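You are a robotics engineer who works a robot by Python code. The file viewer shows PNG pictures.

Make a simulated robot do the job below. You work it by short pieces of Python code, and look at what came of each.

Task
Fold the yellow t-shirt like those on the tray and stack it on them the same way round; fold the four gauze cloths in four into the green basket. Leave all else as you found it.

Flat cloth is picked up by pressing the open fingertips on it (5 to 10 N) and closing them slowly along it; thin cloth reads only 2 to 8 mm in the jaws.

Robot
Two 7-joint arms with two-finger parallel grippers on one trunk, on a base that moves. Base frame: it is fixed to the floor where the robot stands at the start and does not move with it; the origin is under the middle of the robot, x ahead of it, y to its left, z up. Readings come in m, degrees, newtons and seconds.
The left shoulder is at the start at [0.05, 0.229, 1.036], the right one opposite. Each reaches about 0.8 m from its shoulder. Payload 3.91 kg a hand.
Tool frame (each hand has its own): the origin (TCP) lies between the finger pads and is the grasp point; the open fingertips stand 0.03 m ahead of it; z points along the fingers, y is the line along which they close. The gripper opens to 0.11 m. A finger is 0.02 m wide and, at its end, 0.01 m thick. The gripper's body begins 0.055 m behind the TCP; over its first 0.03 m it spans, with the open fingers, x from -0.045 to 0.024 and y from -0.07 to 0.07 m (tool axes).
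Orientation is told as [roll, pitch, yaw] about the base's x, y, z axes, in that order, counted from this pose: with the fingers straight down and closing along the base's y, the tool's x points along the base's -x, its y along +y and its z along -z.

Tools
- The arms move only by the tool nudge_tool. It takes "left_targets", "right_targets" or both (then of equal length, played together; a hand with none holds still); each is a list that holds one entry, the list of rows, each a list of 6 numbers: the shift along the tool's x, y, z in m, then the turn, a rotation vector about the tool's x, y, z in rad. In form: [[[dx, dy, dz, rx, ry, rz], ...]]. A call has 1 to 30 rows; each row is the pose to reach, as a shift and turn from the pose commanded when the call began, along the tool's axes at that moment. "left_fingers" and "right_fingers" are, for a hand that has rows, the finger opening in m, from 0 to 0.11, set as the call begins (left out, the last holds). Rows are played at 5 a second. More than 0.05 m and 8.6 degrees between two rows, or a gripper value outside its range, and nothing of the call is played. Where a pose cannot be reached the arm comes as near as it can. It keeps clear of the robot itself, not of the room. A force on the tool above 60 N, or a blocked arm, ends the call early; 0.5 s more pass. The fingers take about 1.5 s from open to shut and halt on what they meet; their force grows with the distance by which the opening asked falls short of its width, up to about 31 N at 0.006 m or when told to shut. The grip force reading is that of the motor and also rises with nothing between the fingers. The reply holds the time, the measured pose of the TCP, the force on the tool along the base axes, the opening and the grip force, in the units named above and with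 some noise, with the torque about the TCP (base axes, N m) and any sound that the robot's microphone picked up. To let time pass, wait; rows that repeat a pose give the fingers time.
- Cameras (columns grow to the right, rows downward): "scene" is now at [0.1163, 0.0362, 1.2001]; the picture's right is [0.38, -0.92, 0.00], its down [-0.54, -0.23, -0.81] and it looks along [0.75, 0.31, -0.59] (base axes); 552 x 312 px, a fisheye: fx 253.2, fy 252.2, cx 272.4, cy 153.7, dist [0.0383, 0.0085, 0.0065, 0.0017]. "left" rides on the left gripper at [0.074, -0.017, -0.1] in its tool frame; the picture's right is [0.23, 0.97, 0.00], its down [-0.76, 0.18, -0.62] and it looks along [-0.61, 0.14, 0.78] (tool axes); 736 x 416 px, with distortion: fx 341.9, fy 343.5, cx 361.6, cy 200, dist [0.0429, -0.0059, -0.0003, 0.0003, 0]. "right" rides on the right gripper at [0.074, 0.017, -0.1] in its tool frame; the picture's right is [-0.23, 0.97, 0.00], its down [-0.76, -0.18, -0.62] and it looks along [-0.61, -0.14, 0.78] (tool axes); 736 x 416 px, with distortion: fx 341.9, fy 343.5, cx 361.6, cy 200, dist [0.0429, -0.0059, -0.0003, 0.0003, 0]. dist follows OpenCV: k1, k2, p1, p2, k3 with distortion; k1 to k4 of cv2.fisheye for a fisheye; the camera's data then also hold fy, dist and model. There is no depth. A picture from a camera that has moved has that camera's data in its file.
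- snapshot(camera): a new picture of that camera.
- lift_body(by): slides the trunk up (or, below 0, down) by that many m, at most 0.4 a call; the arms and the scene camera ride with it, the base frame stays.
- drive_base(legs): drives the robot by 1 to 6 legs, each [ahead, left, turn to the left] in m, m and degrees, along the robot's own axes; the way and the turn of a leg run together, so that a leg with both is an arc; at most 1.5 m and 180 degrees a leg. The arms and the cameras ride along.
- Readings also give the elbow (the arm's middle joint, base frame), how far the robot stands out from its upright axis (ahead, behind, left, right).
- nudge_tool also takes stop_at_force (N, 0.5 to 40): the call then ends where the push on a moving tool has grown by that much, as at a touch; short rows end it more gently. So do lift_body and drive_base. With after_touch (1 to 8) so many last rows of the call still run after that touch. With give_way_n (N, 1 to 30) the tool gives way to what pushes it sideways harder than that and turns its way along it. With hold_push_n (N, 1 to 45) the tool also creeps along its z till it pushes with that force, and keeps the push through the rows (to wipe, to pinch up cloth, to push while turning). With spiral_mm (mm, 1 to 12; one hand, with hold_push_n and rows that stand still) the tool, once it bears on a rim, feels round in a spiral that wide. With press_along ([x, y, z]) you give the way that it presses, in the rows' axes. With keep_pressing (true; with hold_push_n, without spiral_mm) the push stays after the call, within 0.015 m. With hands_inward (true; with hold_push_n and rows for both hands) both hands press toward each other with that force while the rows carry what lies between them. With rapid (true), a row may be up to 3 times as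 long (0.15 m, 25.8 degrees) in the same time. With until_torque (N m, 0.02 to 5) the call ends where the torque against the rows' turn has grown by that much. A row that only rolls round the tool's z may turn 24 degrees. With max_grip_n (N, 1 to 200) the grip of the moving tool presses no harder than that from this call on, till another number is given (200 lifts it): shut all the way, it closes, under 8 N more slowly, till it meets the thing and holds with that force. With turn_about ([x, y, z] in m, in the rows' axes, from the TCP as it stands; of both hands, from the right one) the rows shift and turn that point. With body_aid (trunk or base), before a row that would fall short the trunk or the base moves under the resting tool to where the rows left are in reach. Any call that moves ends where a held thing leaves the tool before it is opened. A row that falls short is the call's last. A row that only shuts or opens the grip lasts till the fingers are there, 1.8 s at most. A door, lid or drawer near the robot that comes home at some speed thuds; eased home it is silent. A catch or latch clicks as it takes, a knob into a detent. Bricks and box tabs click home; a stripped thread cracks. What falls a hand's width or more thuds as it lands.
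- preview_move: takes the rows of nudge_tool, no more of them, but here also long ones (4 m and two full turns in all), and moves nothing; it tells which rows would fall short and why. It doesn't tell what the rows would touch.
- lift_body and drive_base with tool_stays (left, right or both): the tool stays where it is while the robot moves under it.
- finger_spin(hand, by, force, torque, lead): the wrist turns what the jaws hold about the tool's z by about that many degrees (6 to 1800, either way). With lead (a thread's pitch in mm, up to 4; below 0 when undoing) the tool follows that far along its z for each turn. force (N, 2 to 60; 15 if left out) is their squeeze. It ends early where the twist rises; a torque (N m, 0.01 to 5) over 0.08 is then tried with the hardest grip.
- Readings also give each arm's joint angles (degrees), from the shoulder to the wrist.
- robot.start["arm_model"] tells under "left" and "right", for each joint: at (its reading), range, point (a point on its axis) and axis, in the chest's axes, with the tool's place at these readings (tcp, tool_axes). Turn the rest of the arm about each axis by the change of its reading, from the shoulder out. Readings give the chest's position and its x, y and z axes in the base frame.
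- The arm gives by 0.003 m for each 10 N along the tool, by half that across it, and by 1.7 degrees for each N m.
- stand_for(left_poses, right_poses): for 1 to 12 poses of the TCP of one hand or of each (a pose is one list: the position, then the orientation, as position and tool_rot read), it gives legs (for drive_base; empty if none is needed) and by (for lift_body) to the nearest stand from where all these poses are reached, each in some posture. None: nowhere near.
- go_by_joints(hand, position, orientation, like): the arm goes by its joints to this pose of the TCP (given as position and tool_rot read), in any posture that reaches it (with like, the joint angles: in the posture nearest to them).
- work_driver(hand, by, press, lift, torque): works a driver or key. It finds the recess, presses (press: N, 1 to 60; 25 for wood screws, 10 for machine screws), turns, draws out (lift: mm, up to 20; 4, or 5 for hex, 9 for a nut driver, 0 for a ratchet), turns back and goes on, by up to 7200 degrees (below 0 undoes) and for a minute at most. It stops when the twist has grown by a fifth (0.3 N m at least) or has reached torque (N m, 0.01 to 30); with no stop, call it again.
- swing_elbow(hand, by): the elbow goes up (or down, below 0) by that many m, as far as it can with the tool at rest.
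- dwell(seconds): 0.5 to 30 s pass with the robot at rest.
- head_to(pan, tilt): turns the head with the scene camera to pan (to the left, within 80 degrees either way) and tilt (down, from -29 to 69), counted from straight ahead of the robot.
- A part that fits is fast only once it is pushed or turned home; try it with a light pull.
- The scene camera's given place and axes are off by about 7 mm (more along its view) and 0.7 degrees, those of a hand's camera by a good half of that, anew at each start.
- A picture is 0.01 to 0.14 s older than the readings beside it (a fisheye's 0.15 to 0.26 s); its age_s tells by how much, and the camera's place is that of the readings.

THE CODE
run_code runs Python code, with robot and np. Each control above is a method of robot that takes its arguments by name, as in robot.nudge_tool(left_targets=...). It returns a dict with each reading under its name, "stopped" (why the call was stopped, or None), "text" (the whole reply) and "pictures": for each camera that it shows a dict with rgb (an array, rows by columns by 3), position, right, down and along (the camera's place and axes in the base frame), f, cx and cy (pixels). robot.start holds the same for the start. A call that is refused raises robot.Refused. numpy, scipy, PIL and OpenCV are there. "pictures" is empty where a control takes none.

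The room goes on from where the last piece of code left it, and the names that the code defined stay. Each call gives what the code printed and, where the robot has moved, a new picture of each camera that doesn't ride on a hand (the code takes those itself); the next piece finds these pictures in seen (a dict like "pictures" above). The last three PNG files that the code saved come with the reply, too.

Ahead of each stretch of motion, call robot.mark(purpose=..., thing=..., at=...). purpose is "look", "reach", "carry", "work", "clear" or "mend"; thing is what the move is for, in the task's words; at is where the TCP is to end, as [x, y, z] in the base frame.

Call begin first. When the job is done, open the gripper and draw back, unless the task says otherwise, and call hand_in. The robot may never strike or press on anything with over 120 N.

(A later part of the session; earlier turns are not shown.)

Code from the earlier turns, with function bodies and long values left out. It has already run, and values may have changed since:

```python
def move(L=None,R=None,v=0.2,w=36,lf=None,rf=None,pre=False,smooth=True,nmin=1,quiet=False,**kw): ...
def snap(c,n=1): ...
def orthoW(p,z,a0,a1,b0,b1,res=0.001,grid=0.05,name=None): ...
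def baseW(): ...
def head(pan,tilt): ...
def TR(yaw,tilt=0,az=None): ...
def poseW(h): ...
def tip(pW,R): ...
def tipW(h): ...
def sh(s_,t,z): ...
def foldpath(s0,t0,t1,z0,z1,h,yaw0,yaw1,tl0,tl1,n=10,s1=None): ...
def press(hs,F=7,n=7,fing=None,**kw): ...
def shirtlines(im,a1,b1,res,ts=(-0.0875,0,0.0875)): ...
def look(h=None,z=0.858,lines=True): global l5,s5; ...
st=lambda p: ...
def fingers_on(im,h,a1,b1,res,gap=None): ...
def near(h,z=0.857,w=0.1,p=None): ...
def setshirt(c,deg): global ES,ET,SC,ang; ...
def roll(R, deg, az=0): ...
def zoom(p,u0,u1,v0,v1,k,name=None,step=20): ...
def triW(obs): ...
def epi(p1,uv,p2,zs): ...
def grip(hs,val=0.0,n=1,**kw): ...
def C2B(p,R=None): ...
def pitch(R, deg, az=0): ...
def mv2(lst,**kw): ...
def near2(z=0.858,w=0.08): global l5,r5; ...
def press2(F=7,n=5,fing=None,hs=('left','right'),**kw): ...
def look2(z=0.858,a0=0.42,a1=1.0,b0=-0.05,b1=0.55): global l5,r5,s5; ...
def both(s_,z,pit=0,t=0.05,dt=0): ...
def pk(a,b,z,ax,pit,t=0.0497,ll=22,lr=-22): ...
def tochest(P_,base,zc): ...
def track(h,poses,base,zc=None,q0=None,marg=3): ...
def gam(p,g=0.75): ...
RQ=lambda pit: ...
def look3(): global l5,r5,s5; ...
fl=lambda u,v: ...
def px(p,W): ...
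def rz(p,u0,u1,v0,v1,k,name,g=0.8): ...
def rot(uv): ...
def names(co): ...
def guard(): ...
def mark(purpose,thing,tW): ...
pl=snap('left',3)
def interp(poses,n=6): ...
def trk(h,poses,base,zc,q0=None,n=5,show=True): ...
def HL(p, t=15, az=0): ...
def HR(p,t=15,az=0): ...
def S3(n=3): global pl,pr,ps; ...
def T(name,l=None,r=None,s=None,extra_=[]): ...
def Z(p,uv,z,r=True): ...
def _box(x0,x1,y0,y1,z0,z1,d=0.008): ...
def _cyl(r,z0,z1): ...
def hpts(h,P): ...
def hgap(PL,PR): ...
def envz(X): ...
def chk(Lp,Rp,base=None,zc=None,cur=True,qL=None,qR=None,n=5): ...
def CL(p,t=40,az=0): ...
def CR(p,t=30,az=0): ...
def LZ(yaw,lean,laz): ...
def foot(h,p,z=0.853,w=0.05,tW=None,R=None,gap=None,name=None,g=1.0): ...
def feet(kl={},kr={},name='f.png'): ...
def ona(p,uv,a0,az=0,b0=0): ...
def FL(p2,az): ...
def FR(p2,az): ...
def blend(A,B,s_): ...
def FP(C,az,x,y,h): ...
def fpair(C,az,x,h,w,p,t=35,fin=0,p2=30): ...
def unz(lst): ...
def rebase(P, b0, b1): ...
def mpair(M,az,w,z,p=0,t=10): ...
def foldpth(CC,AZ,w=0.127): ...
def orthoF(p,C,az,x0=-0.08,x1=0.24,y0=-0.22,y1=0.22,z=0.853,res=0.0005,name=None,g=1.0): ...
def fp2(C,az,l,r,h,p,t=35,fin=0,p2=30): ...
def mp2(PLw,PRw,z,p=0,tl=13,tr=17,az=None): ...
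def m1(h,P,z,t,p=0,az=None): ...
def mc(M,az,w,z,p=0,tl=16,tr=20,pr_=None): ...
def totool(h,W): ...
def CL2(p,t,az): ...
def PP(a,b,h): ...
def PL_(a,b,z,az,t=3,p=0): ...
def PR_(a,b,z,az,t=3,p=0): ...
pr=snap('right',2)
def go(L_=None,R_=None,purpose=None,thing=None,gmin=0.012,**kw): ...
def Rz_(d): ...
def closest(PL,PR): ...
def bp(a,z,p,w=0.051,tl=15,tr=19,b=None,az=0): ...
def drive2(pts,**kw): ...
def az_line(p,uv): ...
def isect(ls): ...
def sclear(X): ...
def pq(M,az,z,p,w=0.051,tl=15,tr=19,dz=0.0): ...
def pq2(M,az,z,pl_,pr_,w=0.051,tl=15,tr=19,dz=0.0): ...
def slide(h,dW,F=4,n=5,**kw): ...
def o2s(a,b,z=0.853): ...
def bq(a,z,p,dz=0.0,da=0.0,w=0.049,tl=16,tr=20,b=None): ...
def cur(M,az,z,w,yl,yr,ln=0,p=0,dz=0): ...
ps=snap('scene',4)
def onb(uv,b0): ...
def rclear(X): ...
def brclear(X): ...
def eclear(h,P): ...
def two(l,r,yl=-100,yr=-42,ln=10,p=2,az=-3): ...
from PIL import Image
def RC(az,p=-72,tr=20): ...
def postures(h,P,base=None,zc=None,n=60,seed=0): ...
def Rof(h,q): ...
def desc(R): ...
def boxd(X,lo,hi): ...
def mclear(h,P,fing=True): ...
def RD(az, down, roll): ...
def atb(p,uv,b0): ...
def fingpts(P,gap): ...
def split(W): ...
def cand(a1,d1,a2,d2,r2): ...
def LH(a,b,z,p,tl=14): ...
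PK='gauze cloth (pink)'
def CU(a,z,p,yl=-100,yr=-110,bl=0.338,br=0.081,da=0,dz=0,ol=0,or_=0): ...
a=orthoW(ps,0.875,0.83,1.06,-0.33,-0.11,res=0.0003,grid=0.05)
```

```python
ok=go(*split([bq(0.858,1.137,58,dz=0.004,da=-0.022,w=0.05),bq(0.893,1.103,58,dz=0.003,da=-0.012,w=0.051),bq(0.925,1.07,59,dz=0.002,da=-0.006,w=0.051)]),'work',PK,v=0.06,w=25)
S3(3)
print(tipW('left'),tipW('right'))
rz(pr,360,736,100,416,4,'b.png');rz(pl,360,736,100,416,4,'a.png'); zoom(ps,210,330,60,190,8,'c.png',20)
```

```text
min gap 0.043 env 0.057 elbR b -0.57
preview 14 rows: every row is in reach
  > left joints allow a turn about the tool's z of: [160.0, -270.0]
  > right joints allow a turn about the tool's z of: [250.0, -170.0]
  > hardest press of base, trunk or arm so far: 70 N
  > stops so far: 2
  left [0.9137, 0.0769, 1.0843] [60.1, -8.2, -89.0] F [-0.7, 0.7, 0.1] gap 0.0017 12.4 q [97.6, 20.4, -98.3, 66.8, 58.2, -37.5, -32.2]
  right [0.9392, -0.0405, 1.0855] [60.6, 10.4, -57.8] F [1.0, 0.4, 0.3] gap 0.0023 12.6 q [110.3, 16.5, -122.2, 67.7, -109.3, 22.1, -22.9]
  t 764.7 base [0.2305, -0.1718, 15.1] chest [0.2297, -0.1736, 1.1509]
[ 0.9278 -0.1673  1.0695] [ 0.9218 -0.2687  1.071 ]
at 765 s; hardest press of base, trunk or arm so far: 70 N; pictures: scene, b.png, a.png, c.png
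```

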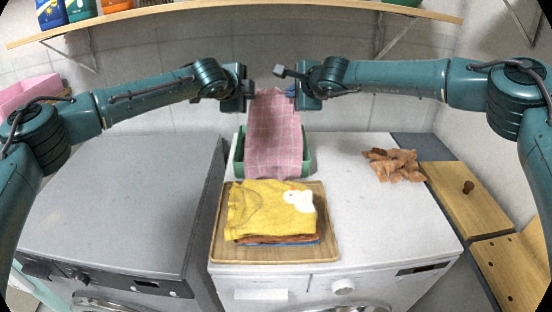

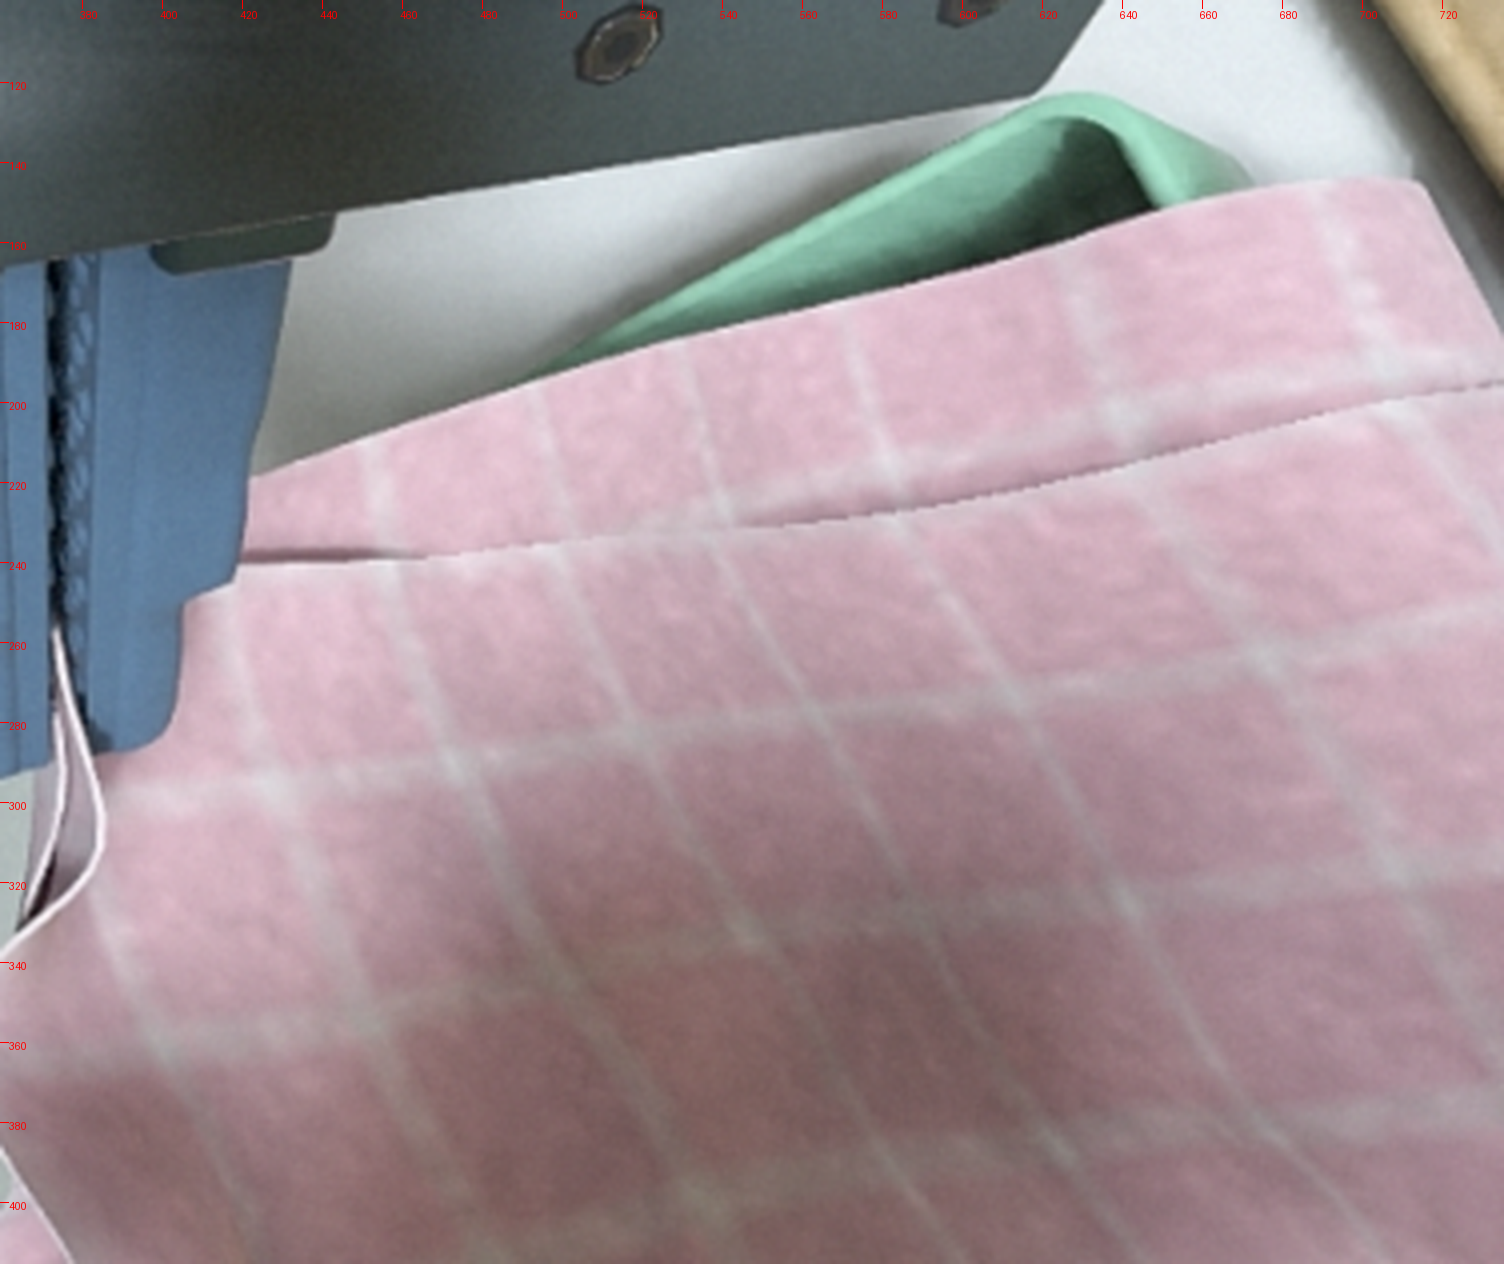

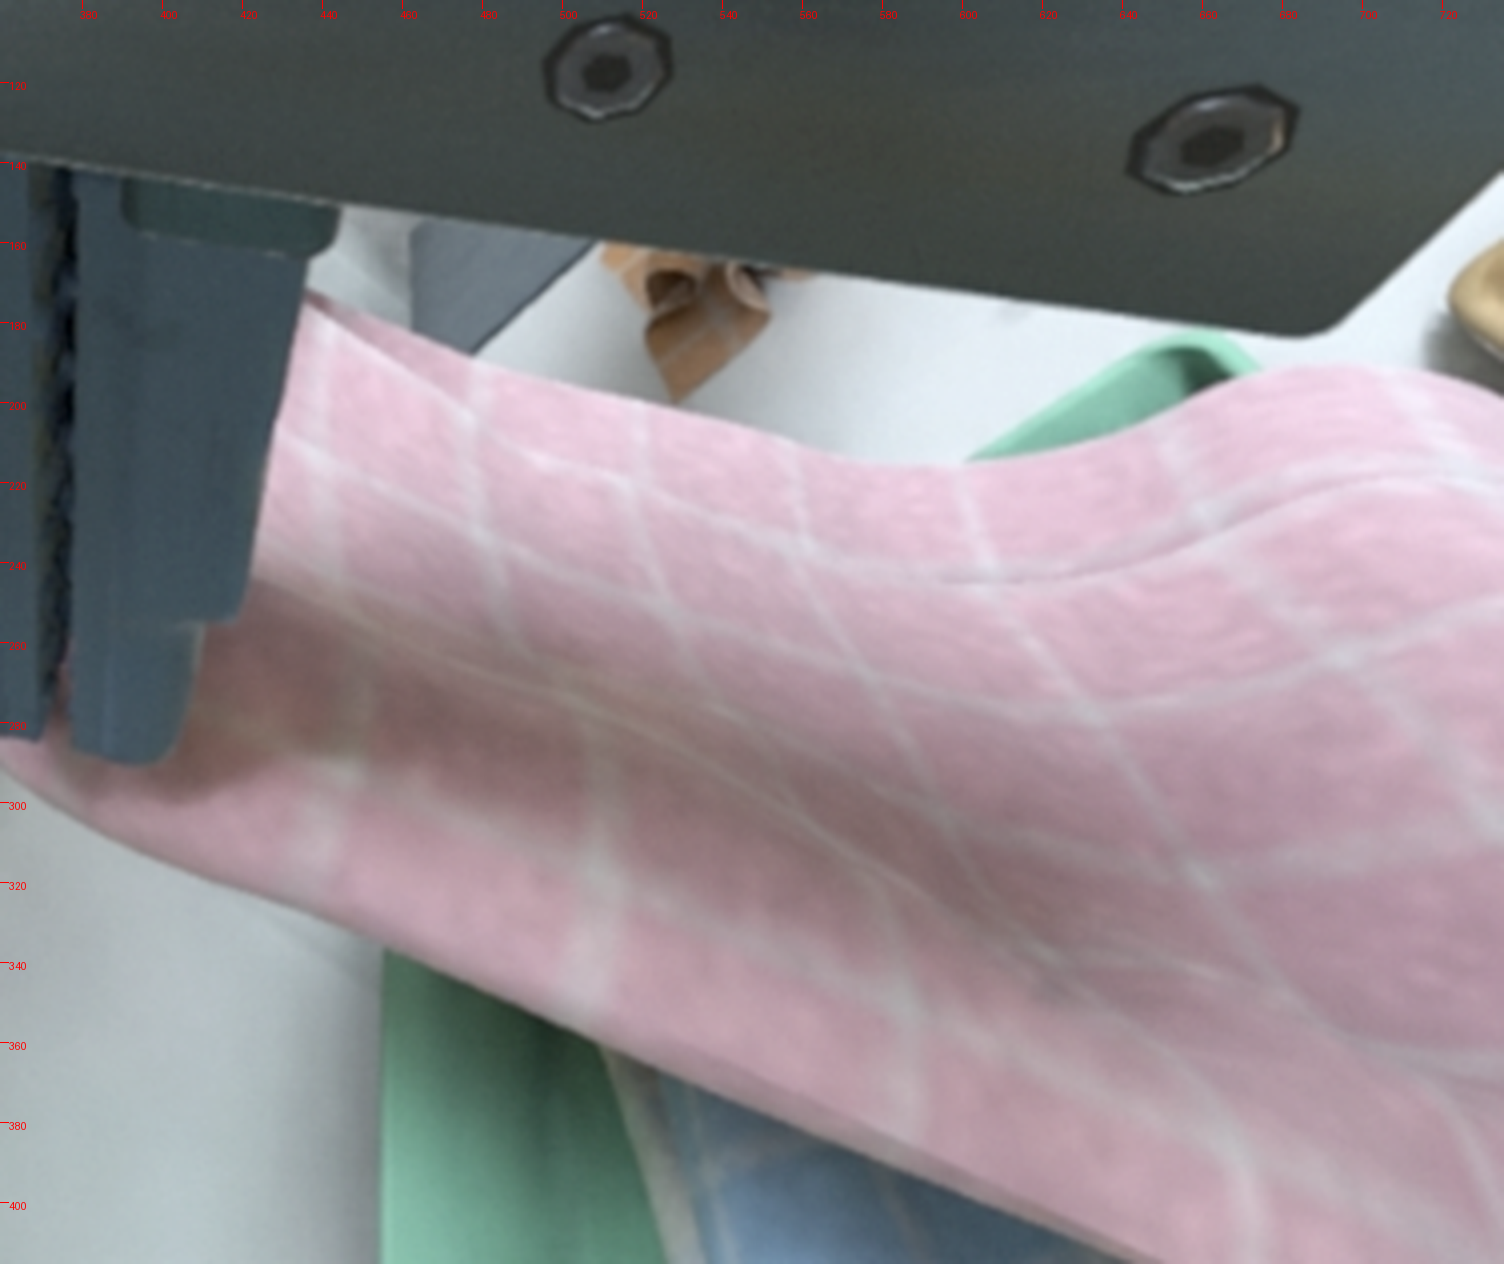

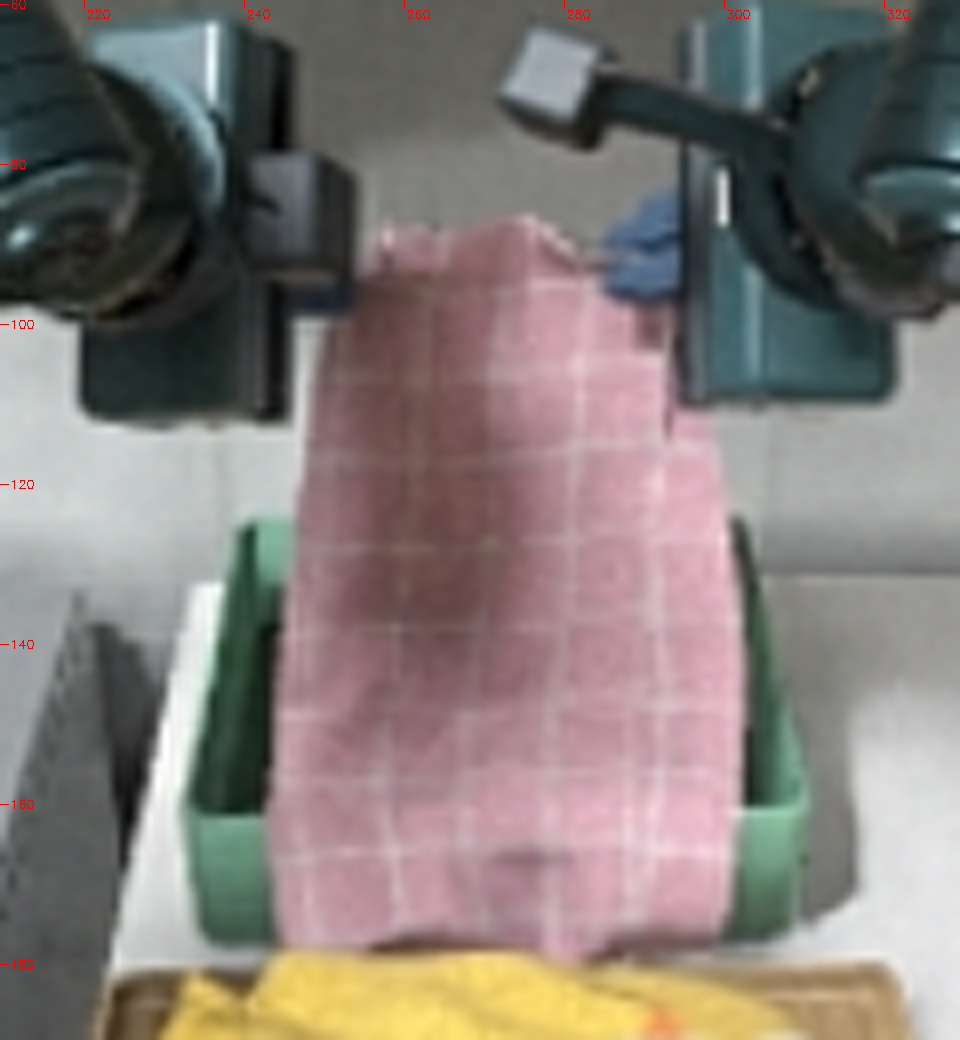

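```python
T('far edge l8',r=(626,159),l=(651,204))
T('far edge l9',r=(690,147),l=(706,191))
T('near edge l8',r=(643,214),l=(662,234))
T('near edge l9',r=(706,200),l=(724,220))
T('far edge l7',r=(570,174),l=(600,215))
T('far edge l6',r=(528,185),l=(556,209))
print('fold',Z(ps,(243.3,163),0.912,False),'far edge',Z(ps,(301.5,160),0.912,False))
print(Z(pr,(628,125),0.909),Z(ps,(233,161.5),0.909,False),Z(ps,(310,160),0.909,False))
```

```text
far edge l8 [ 0.8587 -0.3077  0.9097] [0.0014, 0.0014]
far edge l9 [ 0.8324 -0.3014  0.9017] [0.0014, 0.0014]
near edge l8 [ 0.8629 -0.2729  0.9139] [0.0008, 0.0008]
near edge l9 [ 0.837  -0.271   0.9038] [0.0016, 0.0016]
far edge l7 [ 0.886  -0.3103  0.9226] [0.0012, 0.0012]
far edge l6 [ 0.9016 -0.3078  0.95  ] [0.0008, 0.0008]
fold [ 0.8375 -0.1475  0.912 ] far edge [ 0.8514 -0.3036  0.912 ]
[ 0.852 -0.327  0.909] [ 0.848  -0.1181  0.909 ] [ 0.8554 -0.3276  0.909 ]
at 765 s; hardest press of base, trunk or arm so far: 70 N; pictures: none, as the robot has not moved
```

```python
bM=-0.2
ok=go(*split([bq(0.955,1.048,61,dz=0.002,da=0.0,w=0.051,b=-0.203),bq(0.982,1.036,64,dz=0.002,da=0.0,w=0.051)]),'work',PK,v=0.05,w=25)
S3(3)
print(tipW('left'),tipW('right'))
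rz(pr,360,736,60,416,4,'b.png');rz(pl,360,736,100,416,4,'a.png'); zoom(ps,210,330,60,190,8,'c.png',20)
```

```text
min gap 0.041 env 0.091 elbR b -0.53
preview 9 rows: every row is in reach
  > left joints allow a turn about the tool's z of: [160.0, -280.0]
  > right joints allow a turn about the tool's z of: [260.0, -130.0]
  > hardest press of base, trunk or arm so far: 70 N
  > stops so far: 2
  left [0.9604, 0.1087, 1.0471] [64.8, -6.7, -89.7] F [-0.6, 0.8, 0.0] gap 0.0017 12.0 q [91.0, 14.2, -98.4, 48.3, 59.9, -24.9, -42.1]
  right [0.9917, -0.0078, 1.0495] [65.3, 8.6, -57.1] F [1.0, 0.2, 0.5] gap 0.0023 12.8 q [98.4, 5.3, -120.6, 42.4, -99.0, 14.6, -40.2]
  t 767.7 base [0.2305, -0.1718, 15.1] chest [0.2297, -0.1736, 1.1509]
[ 0.9822 -0.1485  1.0344] [ 0.9821 -0.2506  1.0371]
at 768 s; hardest press of base, trunk or arm so far: 70 N; pictures: scene, b.png, a.png, c.png
```

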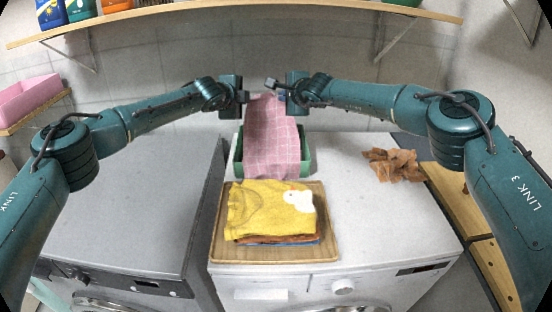

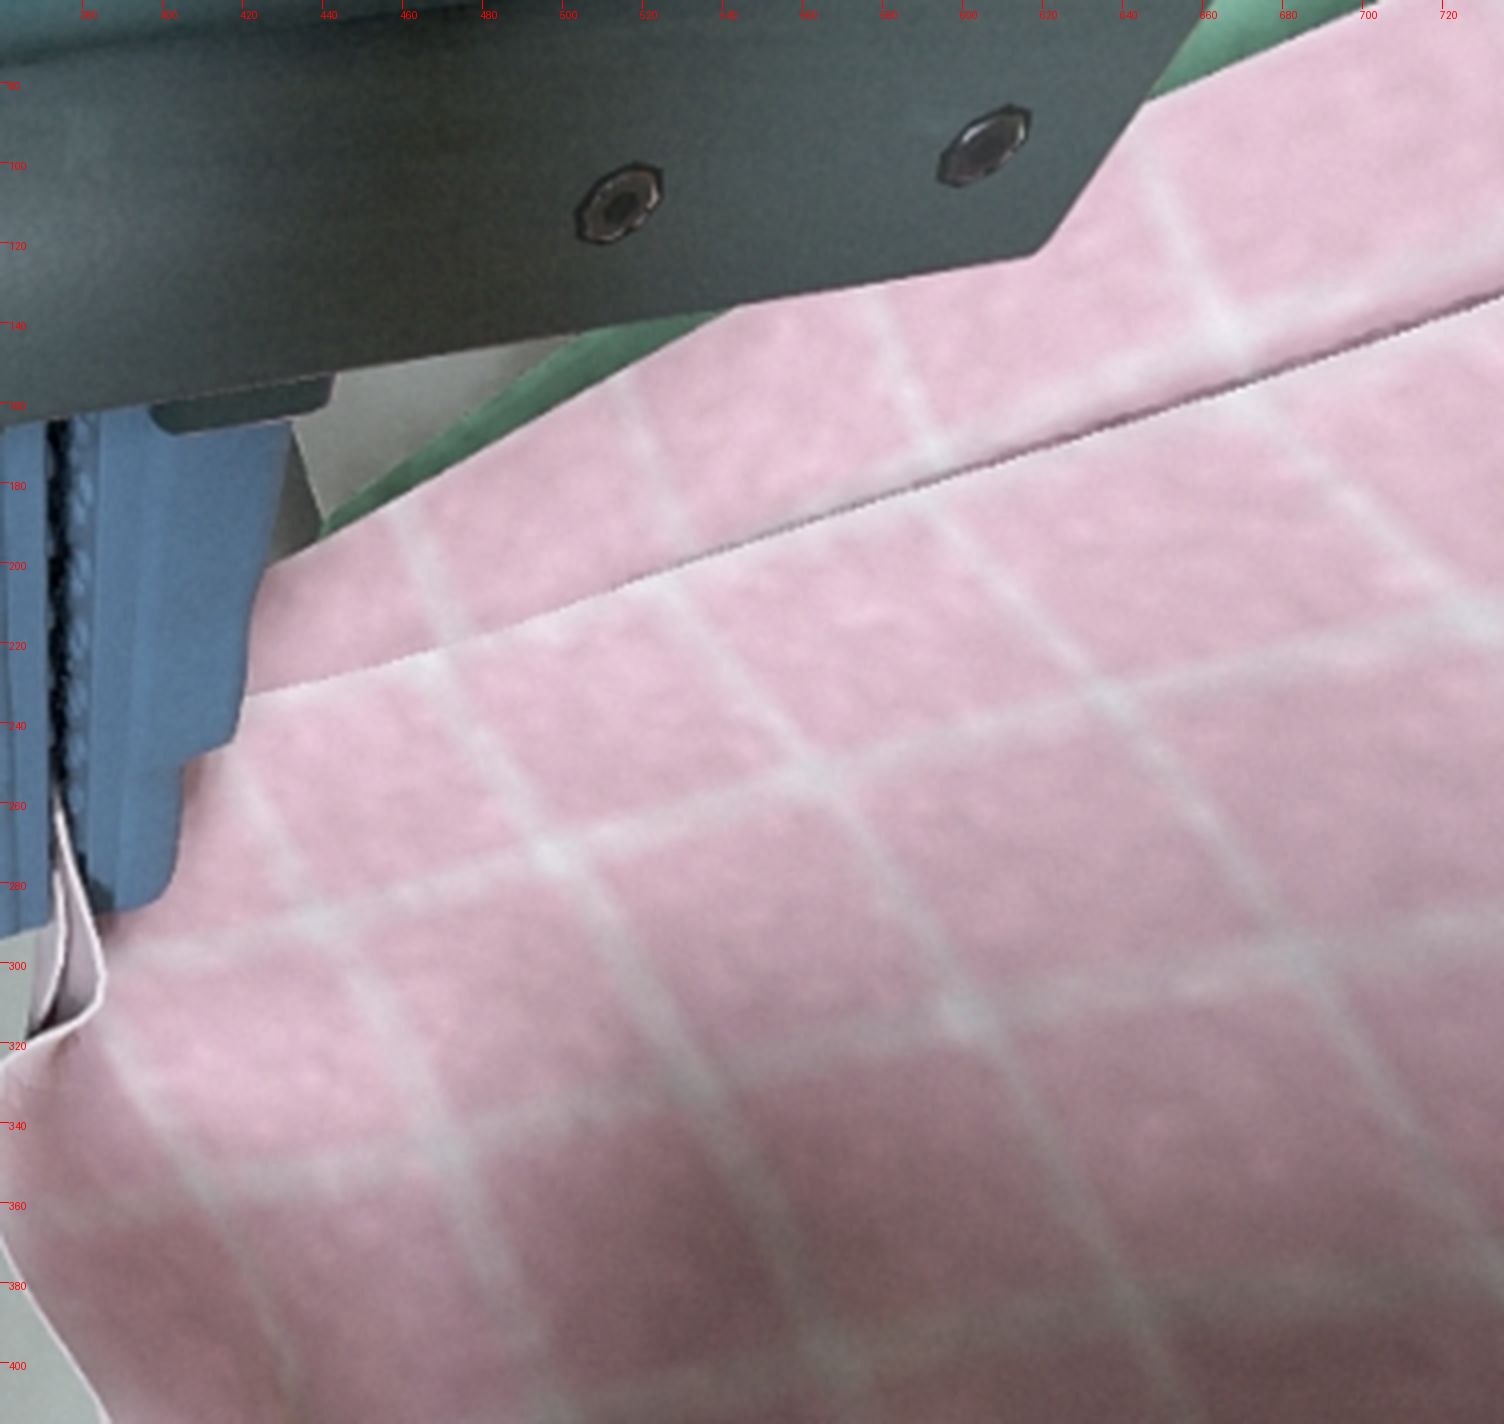

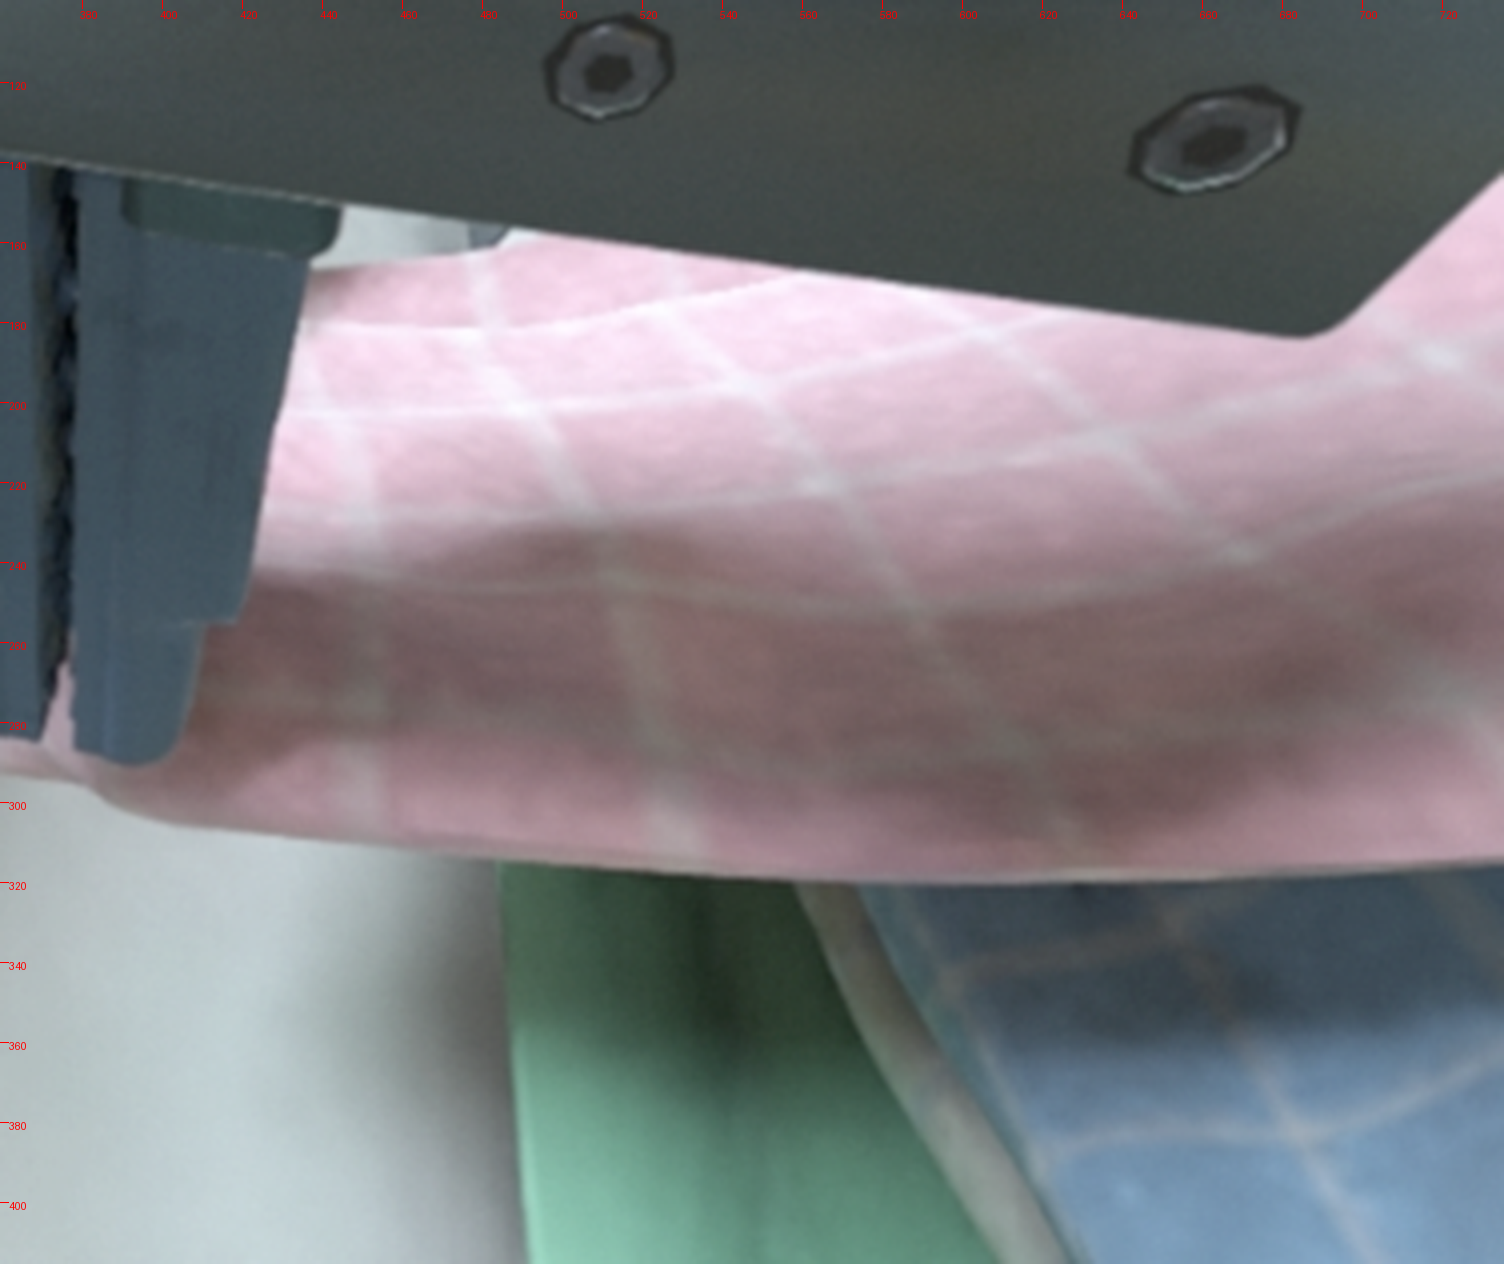

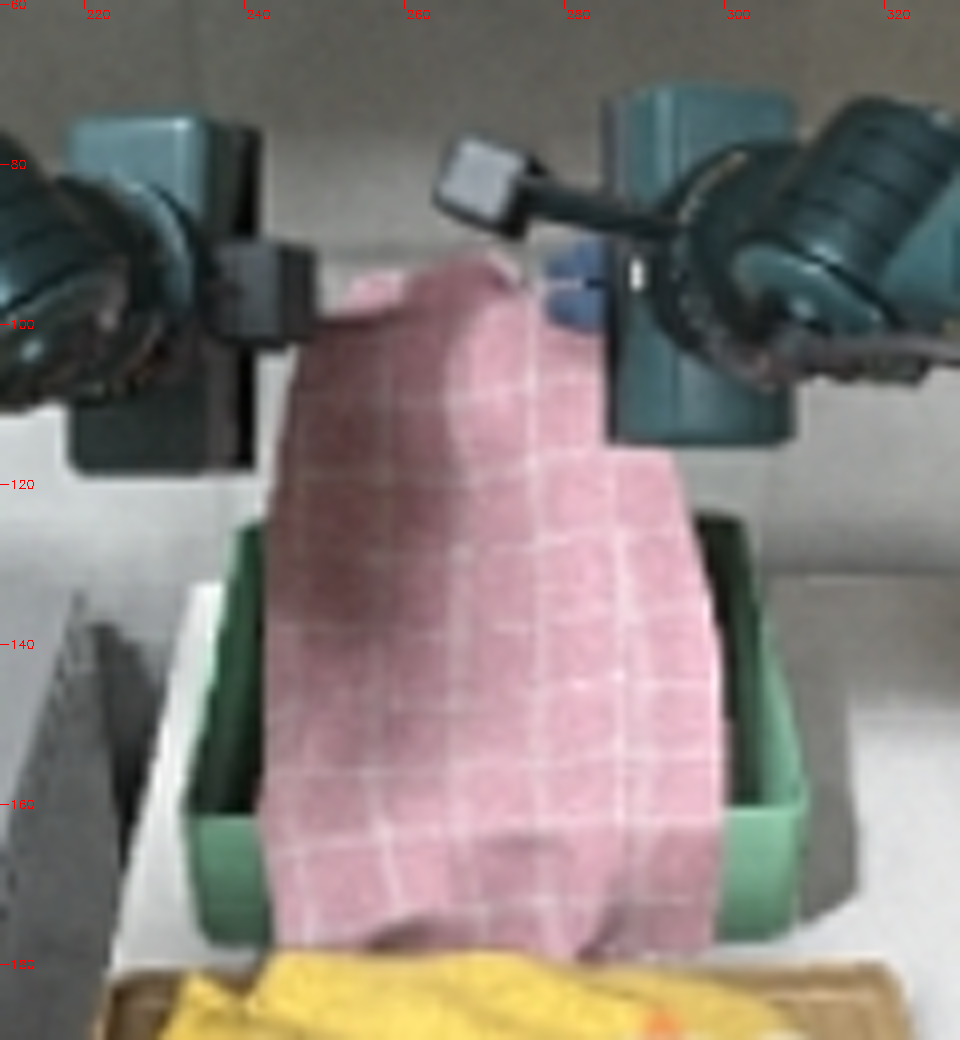

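```python
ok=go(*split([bq(0.958,1.088,62,dz=0.0,da=-0.004,w=0.051,b=-0.203),bq(0.928,1.136,62,dz=-0.003,da=-0.008,w=0.051,b=-0.206)]),'work',PK,v=0.06,w=25)
S3(3)
print(tipW('left'),tipW('right'))
rz(pr,360,736,100,416,4,'b.png'); zoom(ps,210,330,60,190,8,'c.png',20)
```

```text
min gap 0.041 env 0.036 elbR b -0.52
preview 11 rows: every row is in reach
  > left joints allow a turn about the tool's z of: [140.0, -270.0]
  > right joints allow a turn about the tool's z of: [250.0, -140.0]
  > hardest press of base, trunk or arm so far: 70 N
  > stops so far: 2
  left [0.9137, 0.0904, 1.1515] [62.9, -7.7, -89.4] F [-0.5, 0.8, -0.1] gap 0.0017 12.0 q [102.9, 21.6, -96.2, 65.6, 64.2, -39.2, -38.6]
  right [0.937, -0.0278, 1.1477] [63.6, 9.1, -57.4] F [1.2, 1.0, 0.4] gap 0.0023 12.1 q [115.7, 14.5, -121.4, 65.9, -103.3, 24.3, -27.5]
  t 770.4 base [0.2305, -0.1718, 15.1] chest [0.2296, -0.1735, 1.1501]
[ 0.9319 -0.1543  1.138 ] [ 0.9238 -0.256   1.1345]
at 771 s; hardest press of base, trunk or arm so far: 70 N; pictures: scene, b.png, c.png
```

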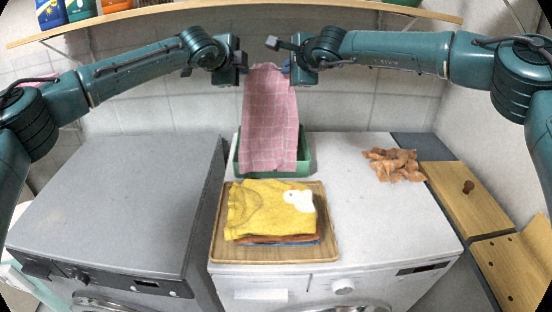

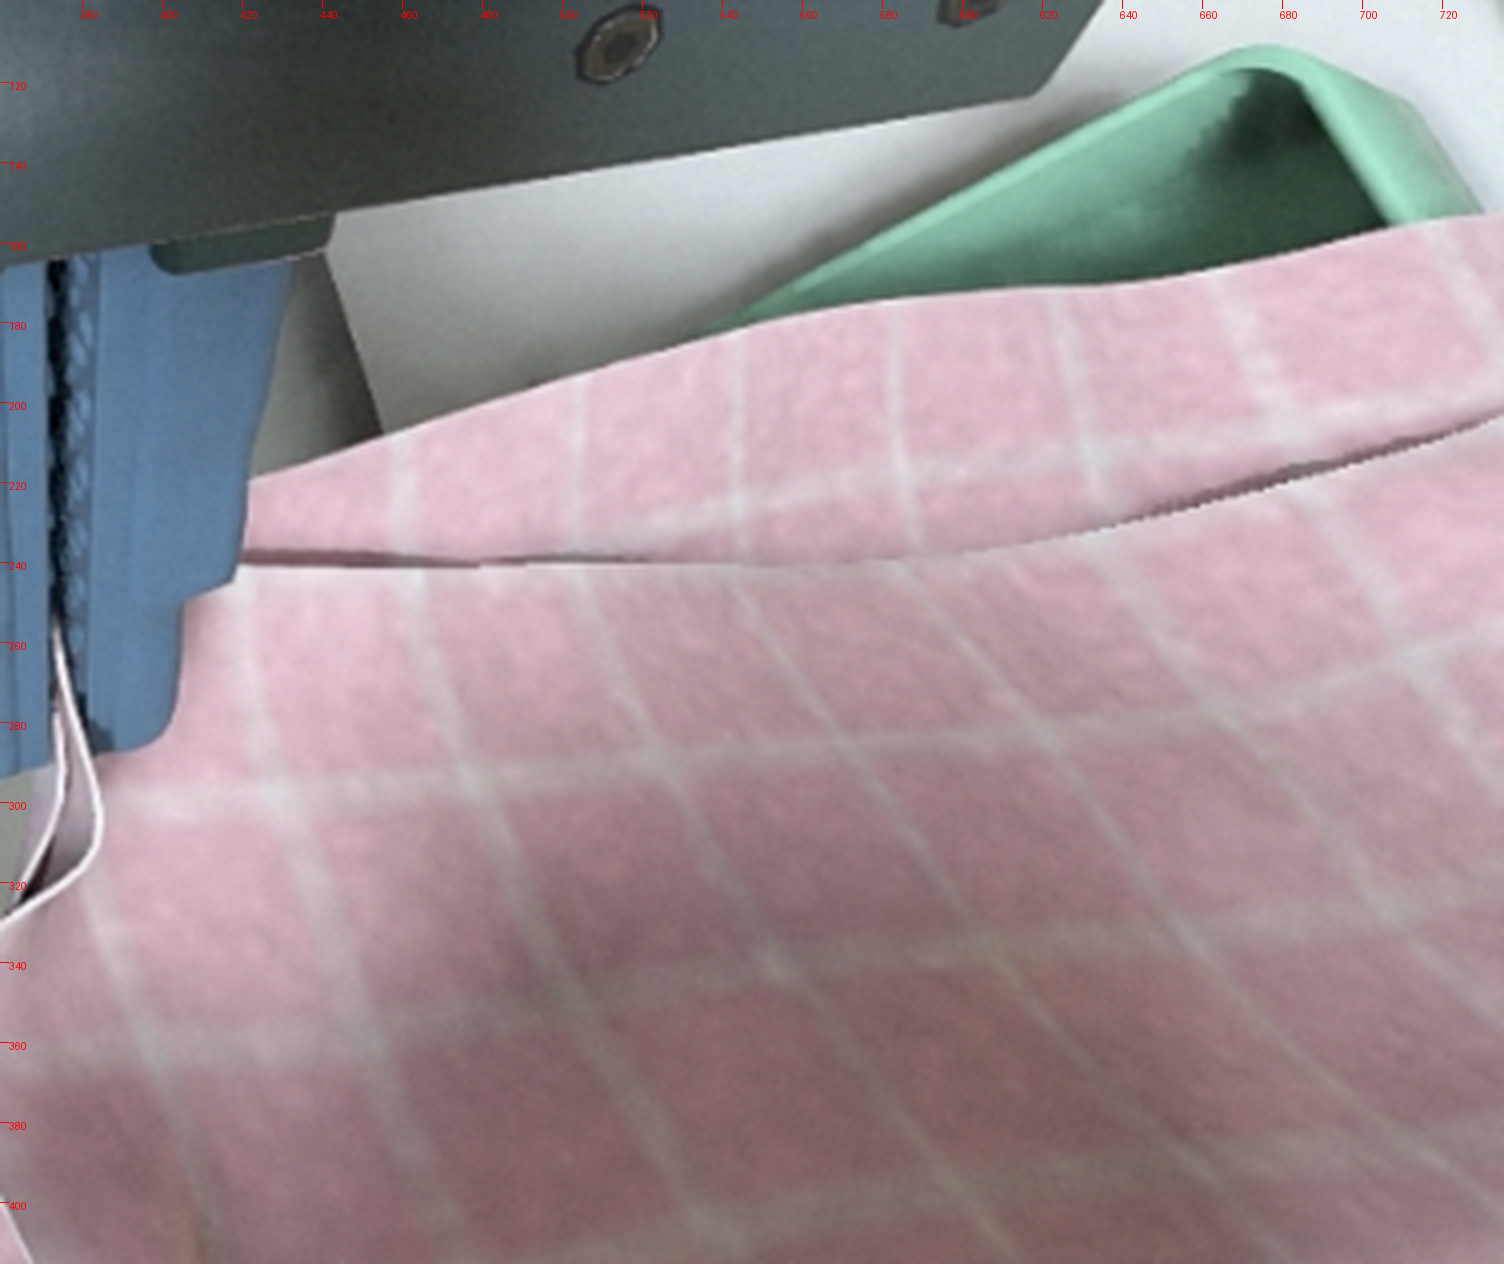

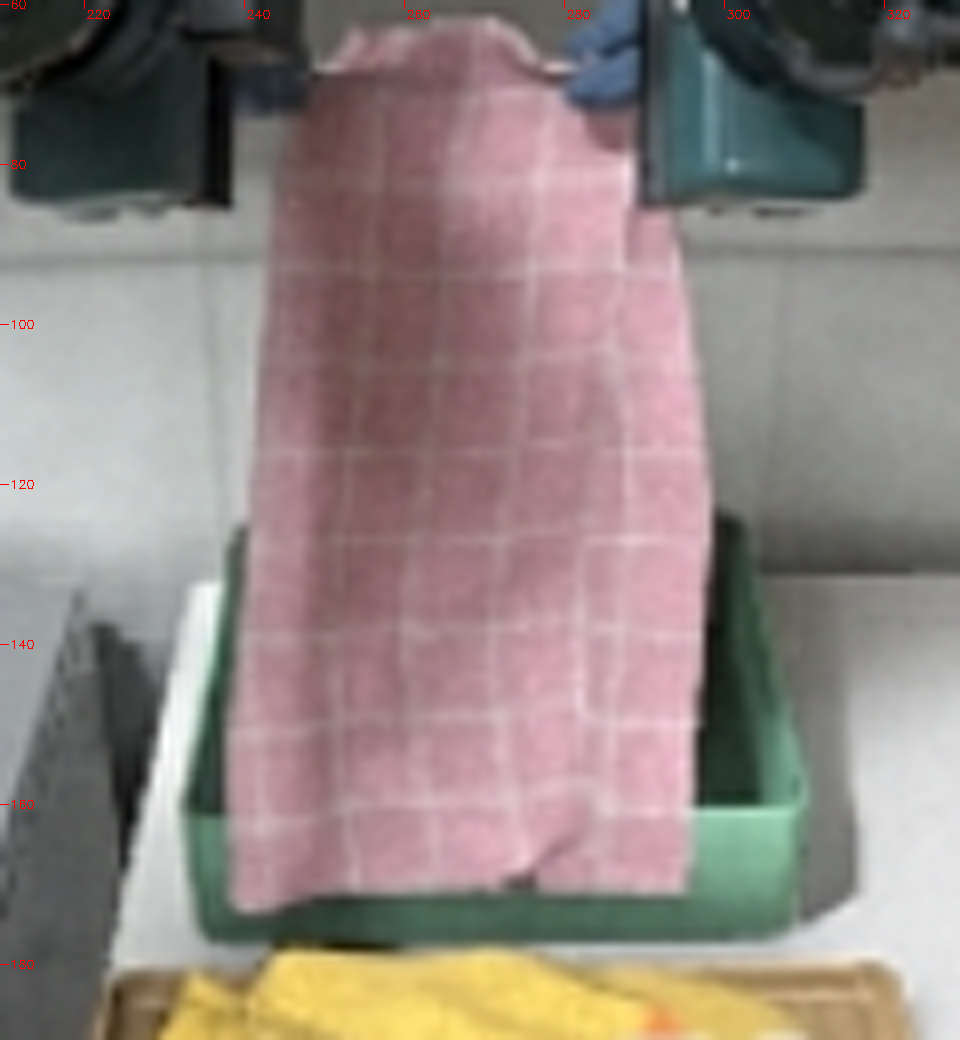

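```python
for a_,z_,p_ in [(1.02,1.02,70),(1.03,1.02,75),(1.04,1.02,80),(1.03,1.0,72),(1.04,1.04,80)]:
    L_,R_=bq(a_,z_,p_,w=0.051,b=-0.214)
    r_=move(L=[L_],R=[R_],pre=True)
    print(a_,z_,p_,eclear('left',L_),eclear('right',R_),hgap(L_,R_))
ps=snap('scene',30)
zoom(ps,230,310,135,185,14,'c.png',10)
```

```text
preview 5 rows: every row is in reach
1.02 1.02 70 0.06890447523092336 0.06628492326589075 0.04094794676375502
preview 5 rows: right hand would fall short: row 5 (row 5: the arm is stretched; short by 0.016 m and 1.0 degrees; no clear posture reaches the last pose from here; it does with the base 0.1 m ahead and 0.0 to the left; with body_aid the robot looks for a place from which the rows are in reach)
1.03 1.02 75 0.06082041833640661 0.058838108371871645 0.040947946763755017
preview 6 rows: left hand would fall short: row 6 (row 6: the arm is stretched; short by 0.015 m and 2.0 degrees; no clear posture reaches the last pose from here; it does with the base 0.1 m ahead and 0.0 to the left; with body_aid the robot looks for a place from which the rows are in reach)
right hand would fall short: row 5, 6 (row 5: the arm is stretched; short by 0.004 m and 0.0 degrees; no clear posture reaches the last pose from here; it does with the base 0.1 m ahead and 0.0 to the left; with body_aid the robot looks for a place from which the rows are in reach)
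1.04 1.02 80 0.05310303714997677 0.051773055761720754 0.04094794676375502
preview 6 rows: left hand would fall short: row 6 (row 6: the arm is stretched; short by 0.012 m and 1.0 degrees; the last pose is in reach with the trunk moved by -0.05 m; with body_aid the robot looks for a place from which the rows are in reach)
right hand would fall short: row 6 (row 6: the arm is stretched; short by 0.016 m and 1.0 degrees; no clear posture reaches the last pose from here; it does with the base 0.1 m ahead and 0.0 to the left; with body_aid the robot looks for a place from which the rows are in reach)
1.03 1.0 72 0.045630731813133596 0.04326395286563589 0.04094794676375498
preview 5 rows: left hand would fall short: row 5 (row 5: the arm is stretched; short by 0.013 m and 2.0 degrees; no clear posture reaches the last pose from here; it does with the base 0.1 m ahead and 0.0 to the left; with body_aid the robot looks for a place from which the rows are in reach)
right hand would fall short: row 5 (row 5: joint 3 at its end (1 is at the shoulder); short by 0.017 m and 2.0 degrees; no clear posture reaches the last pose from here; it does with the base 0.1 m ahead and 0.0 to the left; with body_aid the robot looks for a place from which the rows are in reach)
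1.04 1.04 80 0.07310303714997679 0.07177305576172077 0.04094794676375502
at 771 s; hardest press of base, trunk or arm so far: 70 N; pictures: scene, c.png
```

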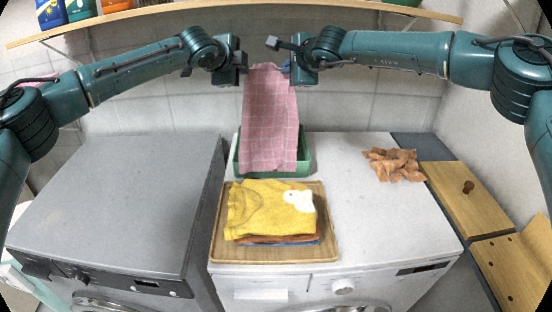

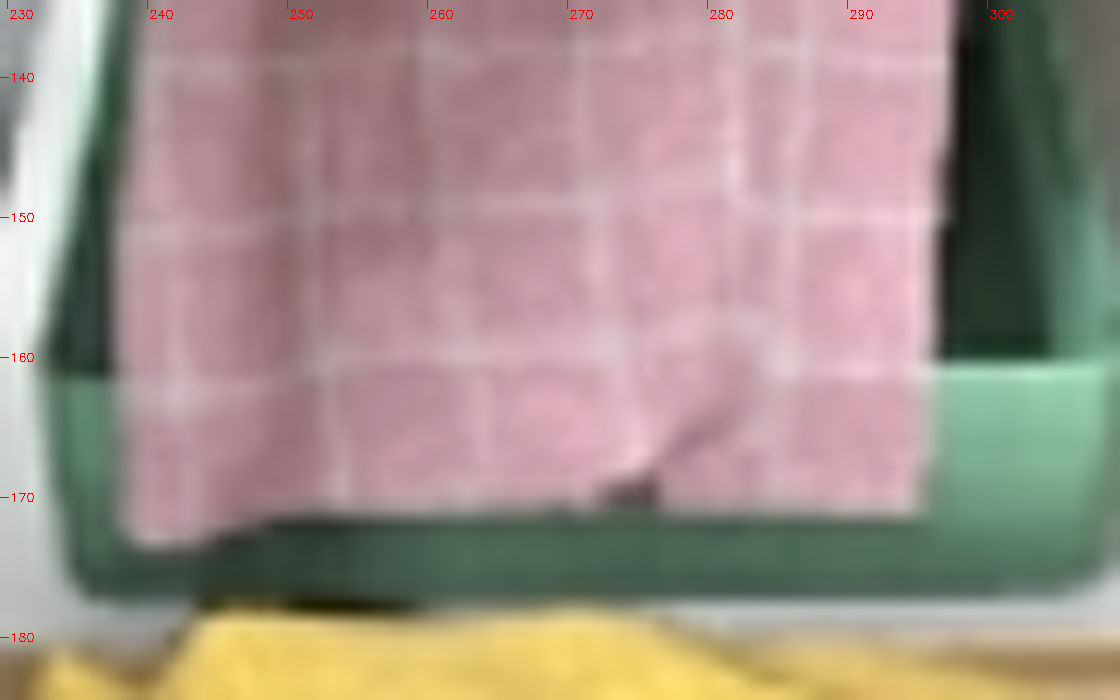

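```python
bM=-0.216
ok=go(*split([bq(0.924,1.152,62,dz=-0.004,da=-0.008,w=0.051,b=-0.215),bq(0.918,1.11,60,dz=-0.002,da=-0.006,w=0.051),bq(0.93,1.072,59,dz=0.0,da=-0.002,w=0.051)]),'work',PK,v=0.06,w=25)
S3(3)
print(tipW('left'),tipW('right'))
rz(pr,360,736,60,416,4,'b.png'); zoom(ps,210,330,60,190,8,'c.png',20)
```

```text
min gap 0.042 env 0.023 elbR b -0.53
preview 10 rows: every row is in reach
  > left joints allow a turn about the tool's z of: [160.0, -270.0]
  > right joints allow a turn about the tool's z of: [250.0, -160.0]
  > hardest press of base, trunk or arm so far: 70 N
  > stops so far: 2
  left [0.9163, 0.0794, 1.0864] [59.9, -8.1, -89.0] F [-0.5, 0.8, 0.1] gap 0.0017 12.2 q [98.2, 20.0, -98.9, 65.5, 60.2, -37.0, -33.8]
  right [0.9456, -0.0371, 1.0868] [60.8, 10.0, -57.9] F [1.0, 0.4, 0.5] gap 0.0023 12.6 q [109.9, 15.3, -122.3, 65.1, -106.5, 21.9, -26.0]
  t 773.1 base [0.2305, -0.1718, 15.1] chest [0.2295, -0.1736, 1.1495]
[ 0.9309 -0.1655  1.0715] [ 0.929  -0.2672  1.0724]
at 773 s; hardest press of base, trunk or arm so far: 70 N; pictures: scene, b.png, c.png
```

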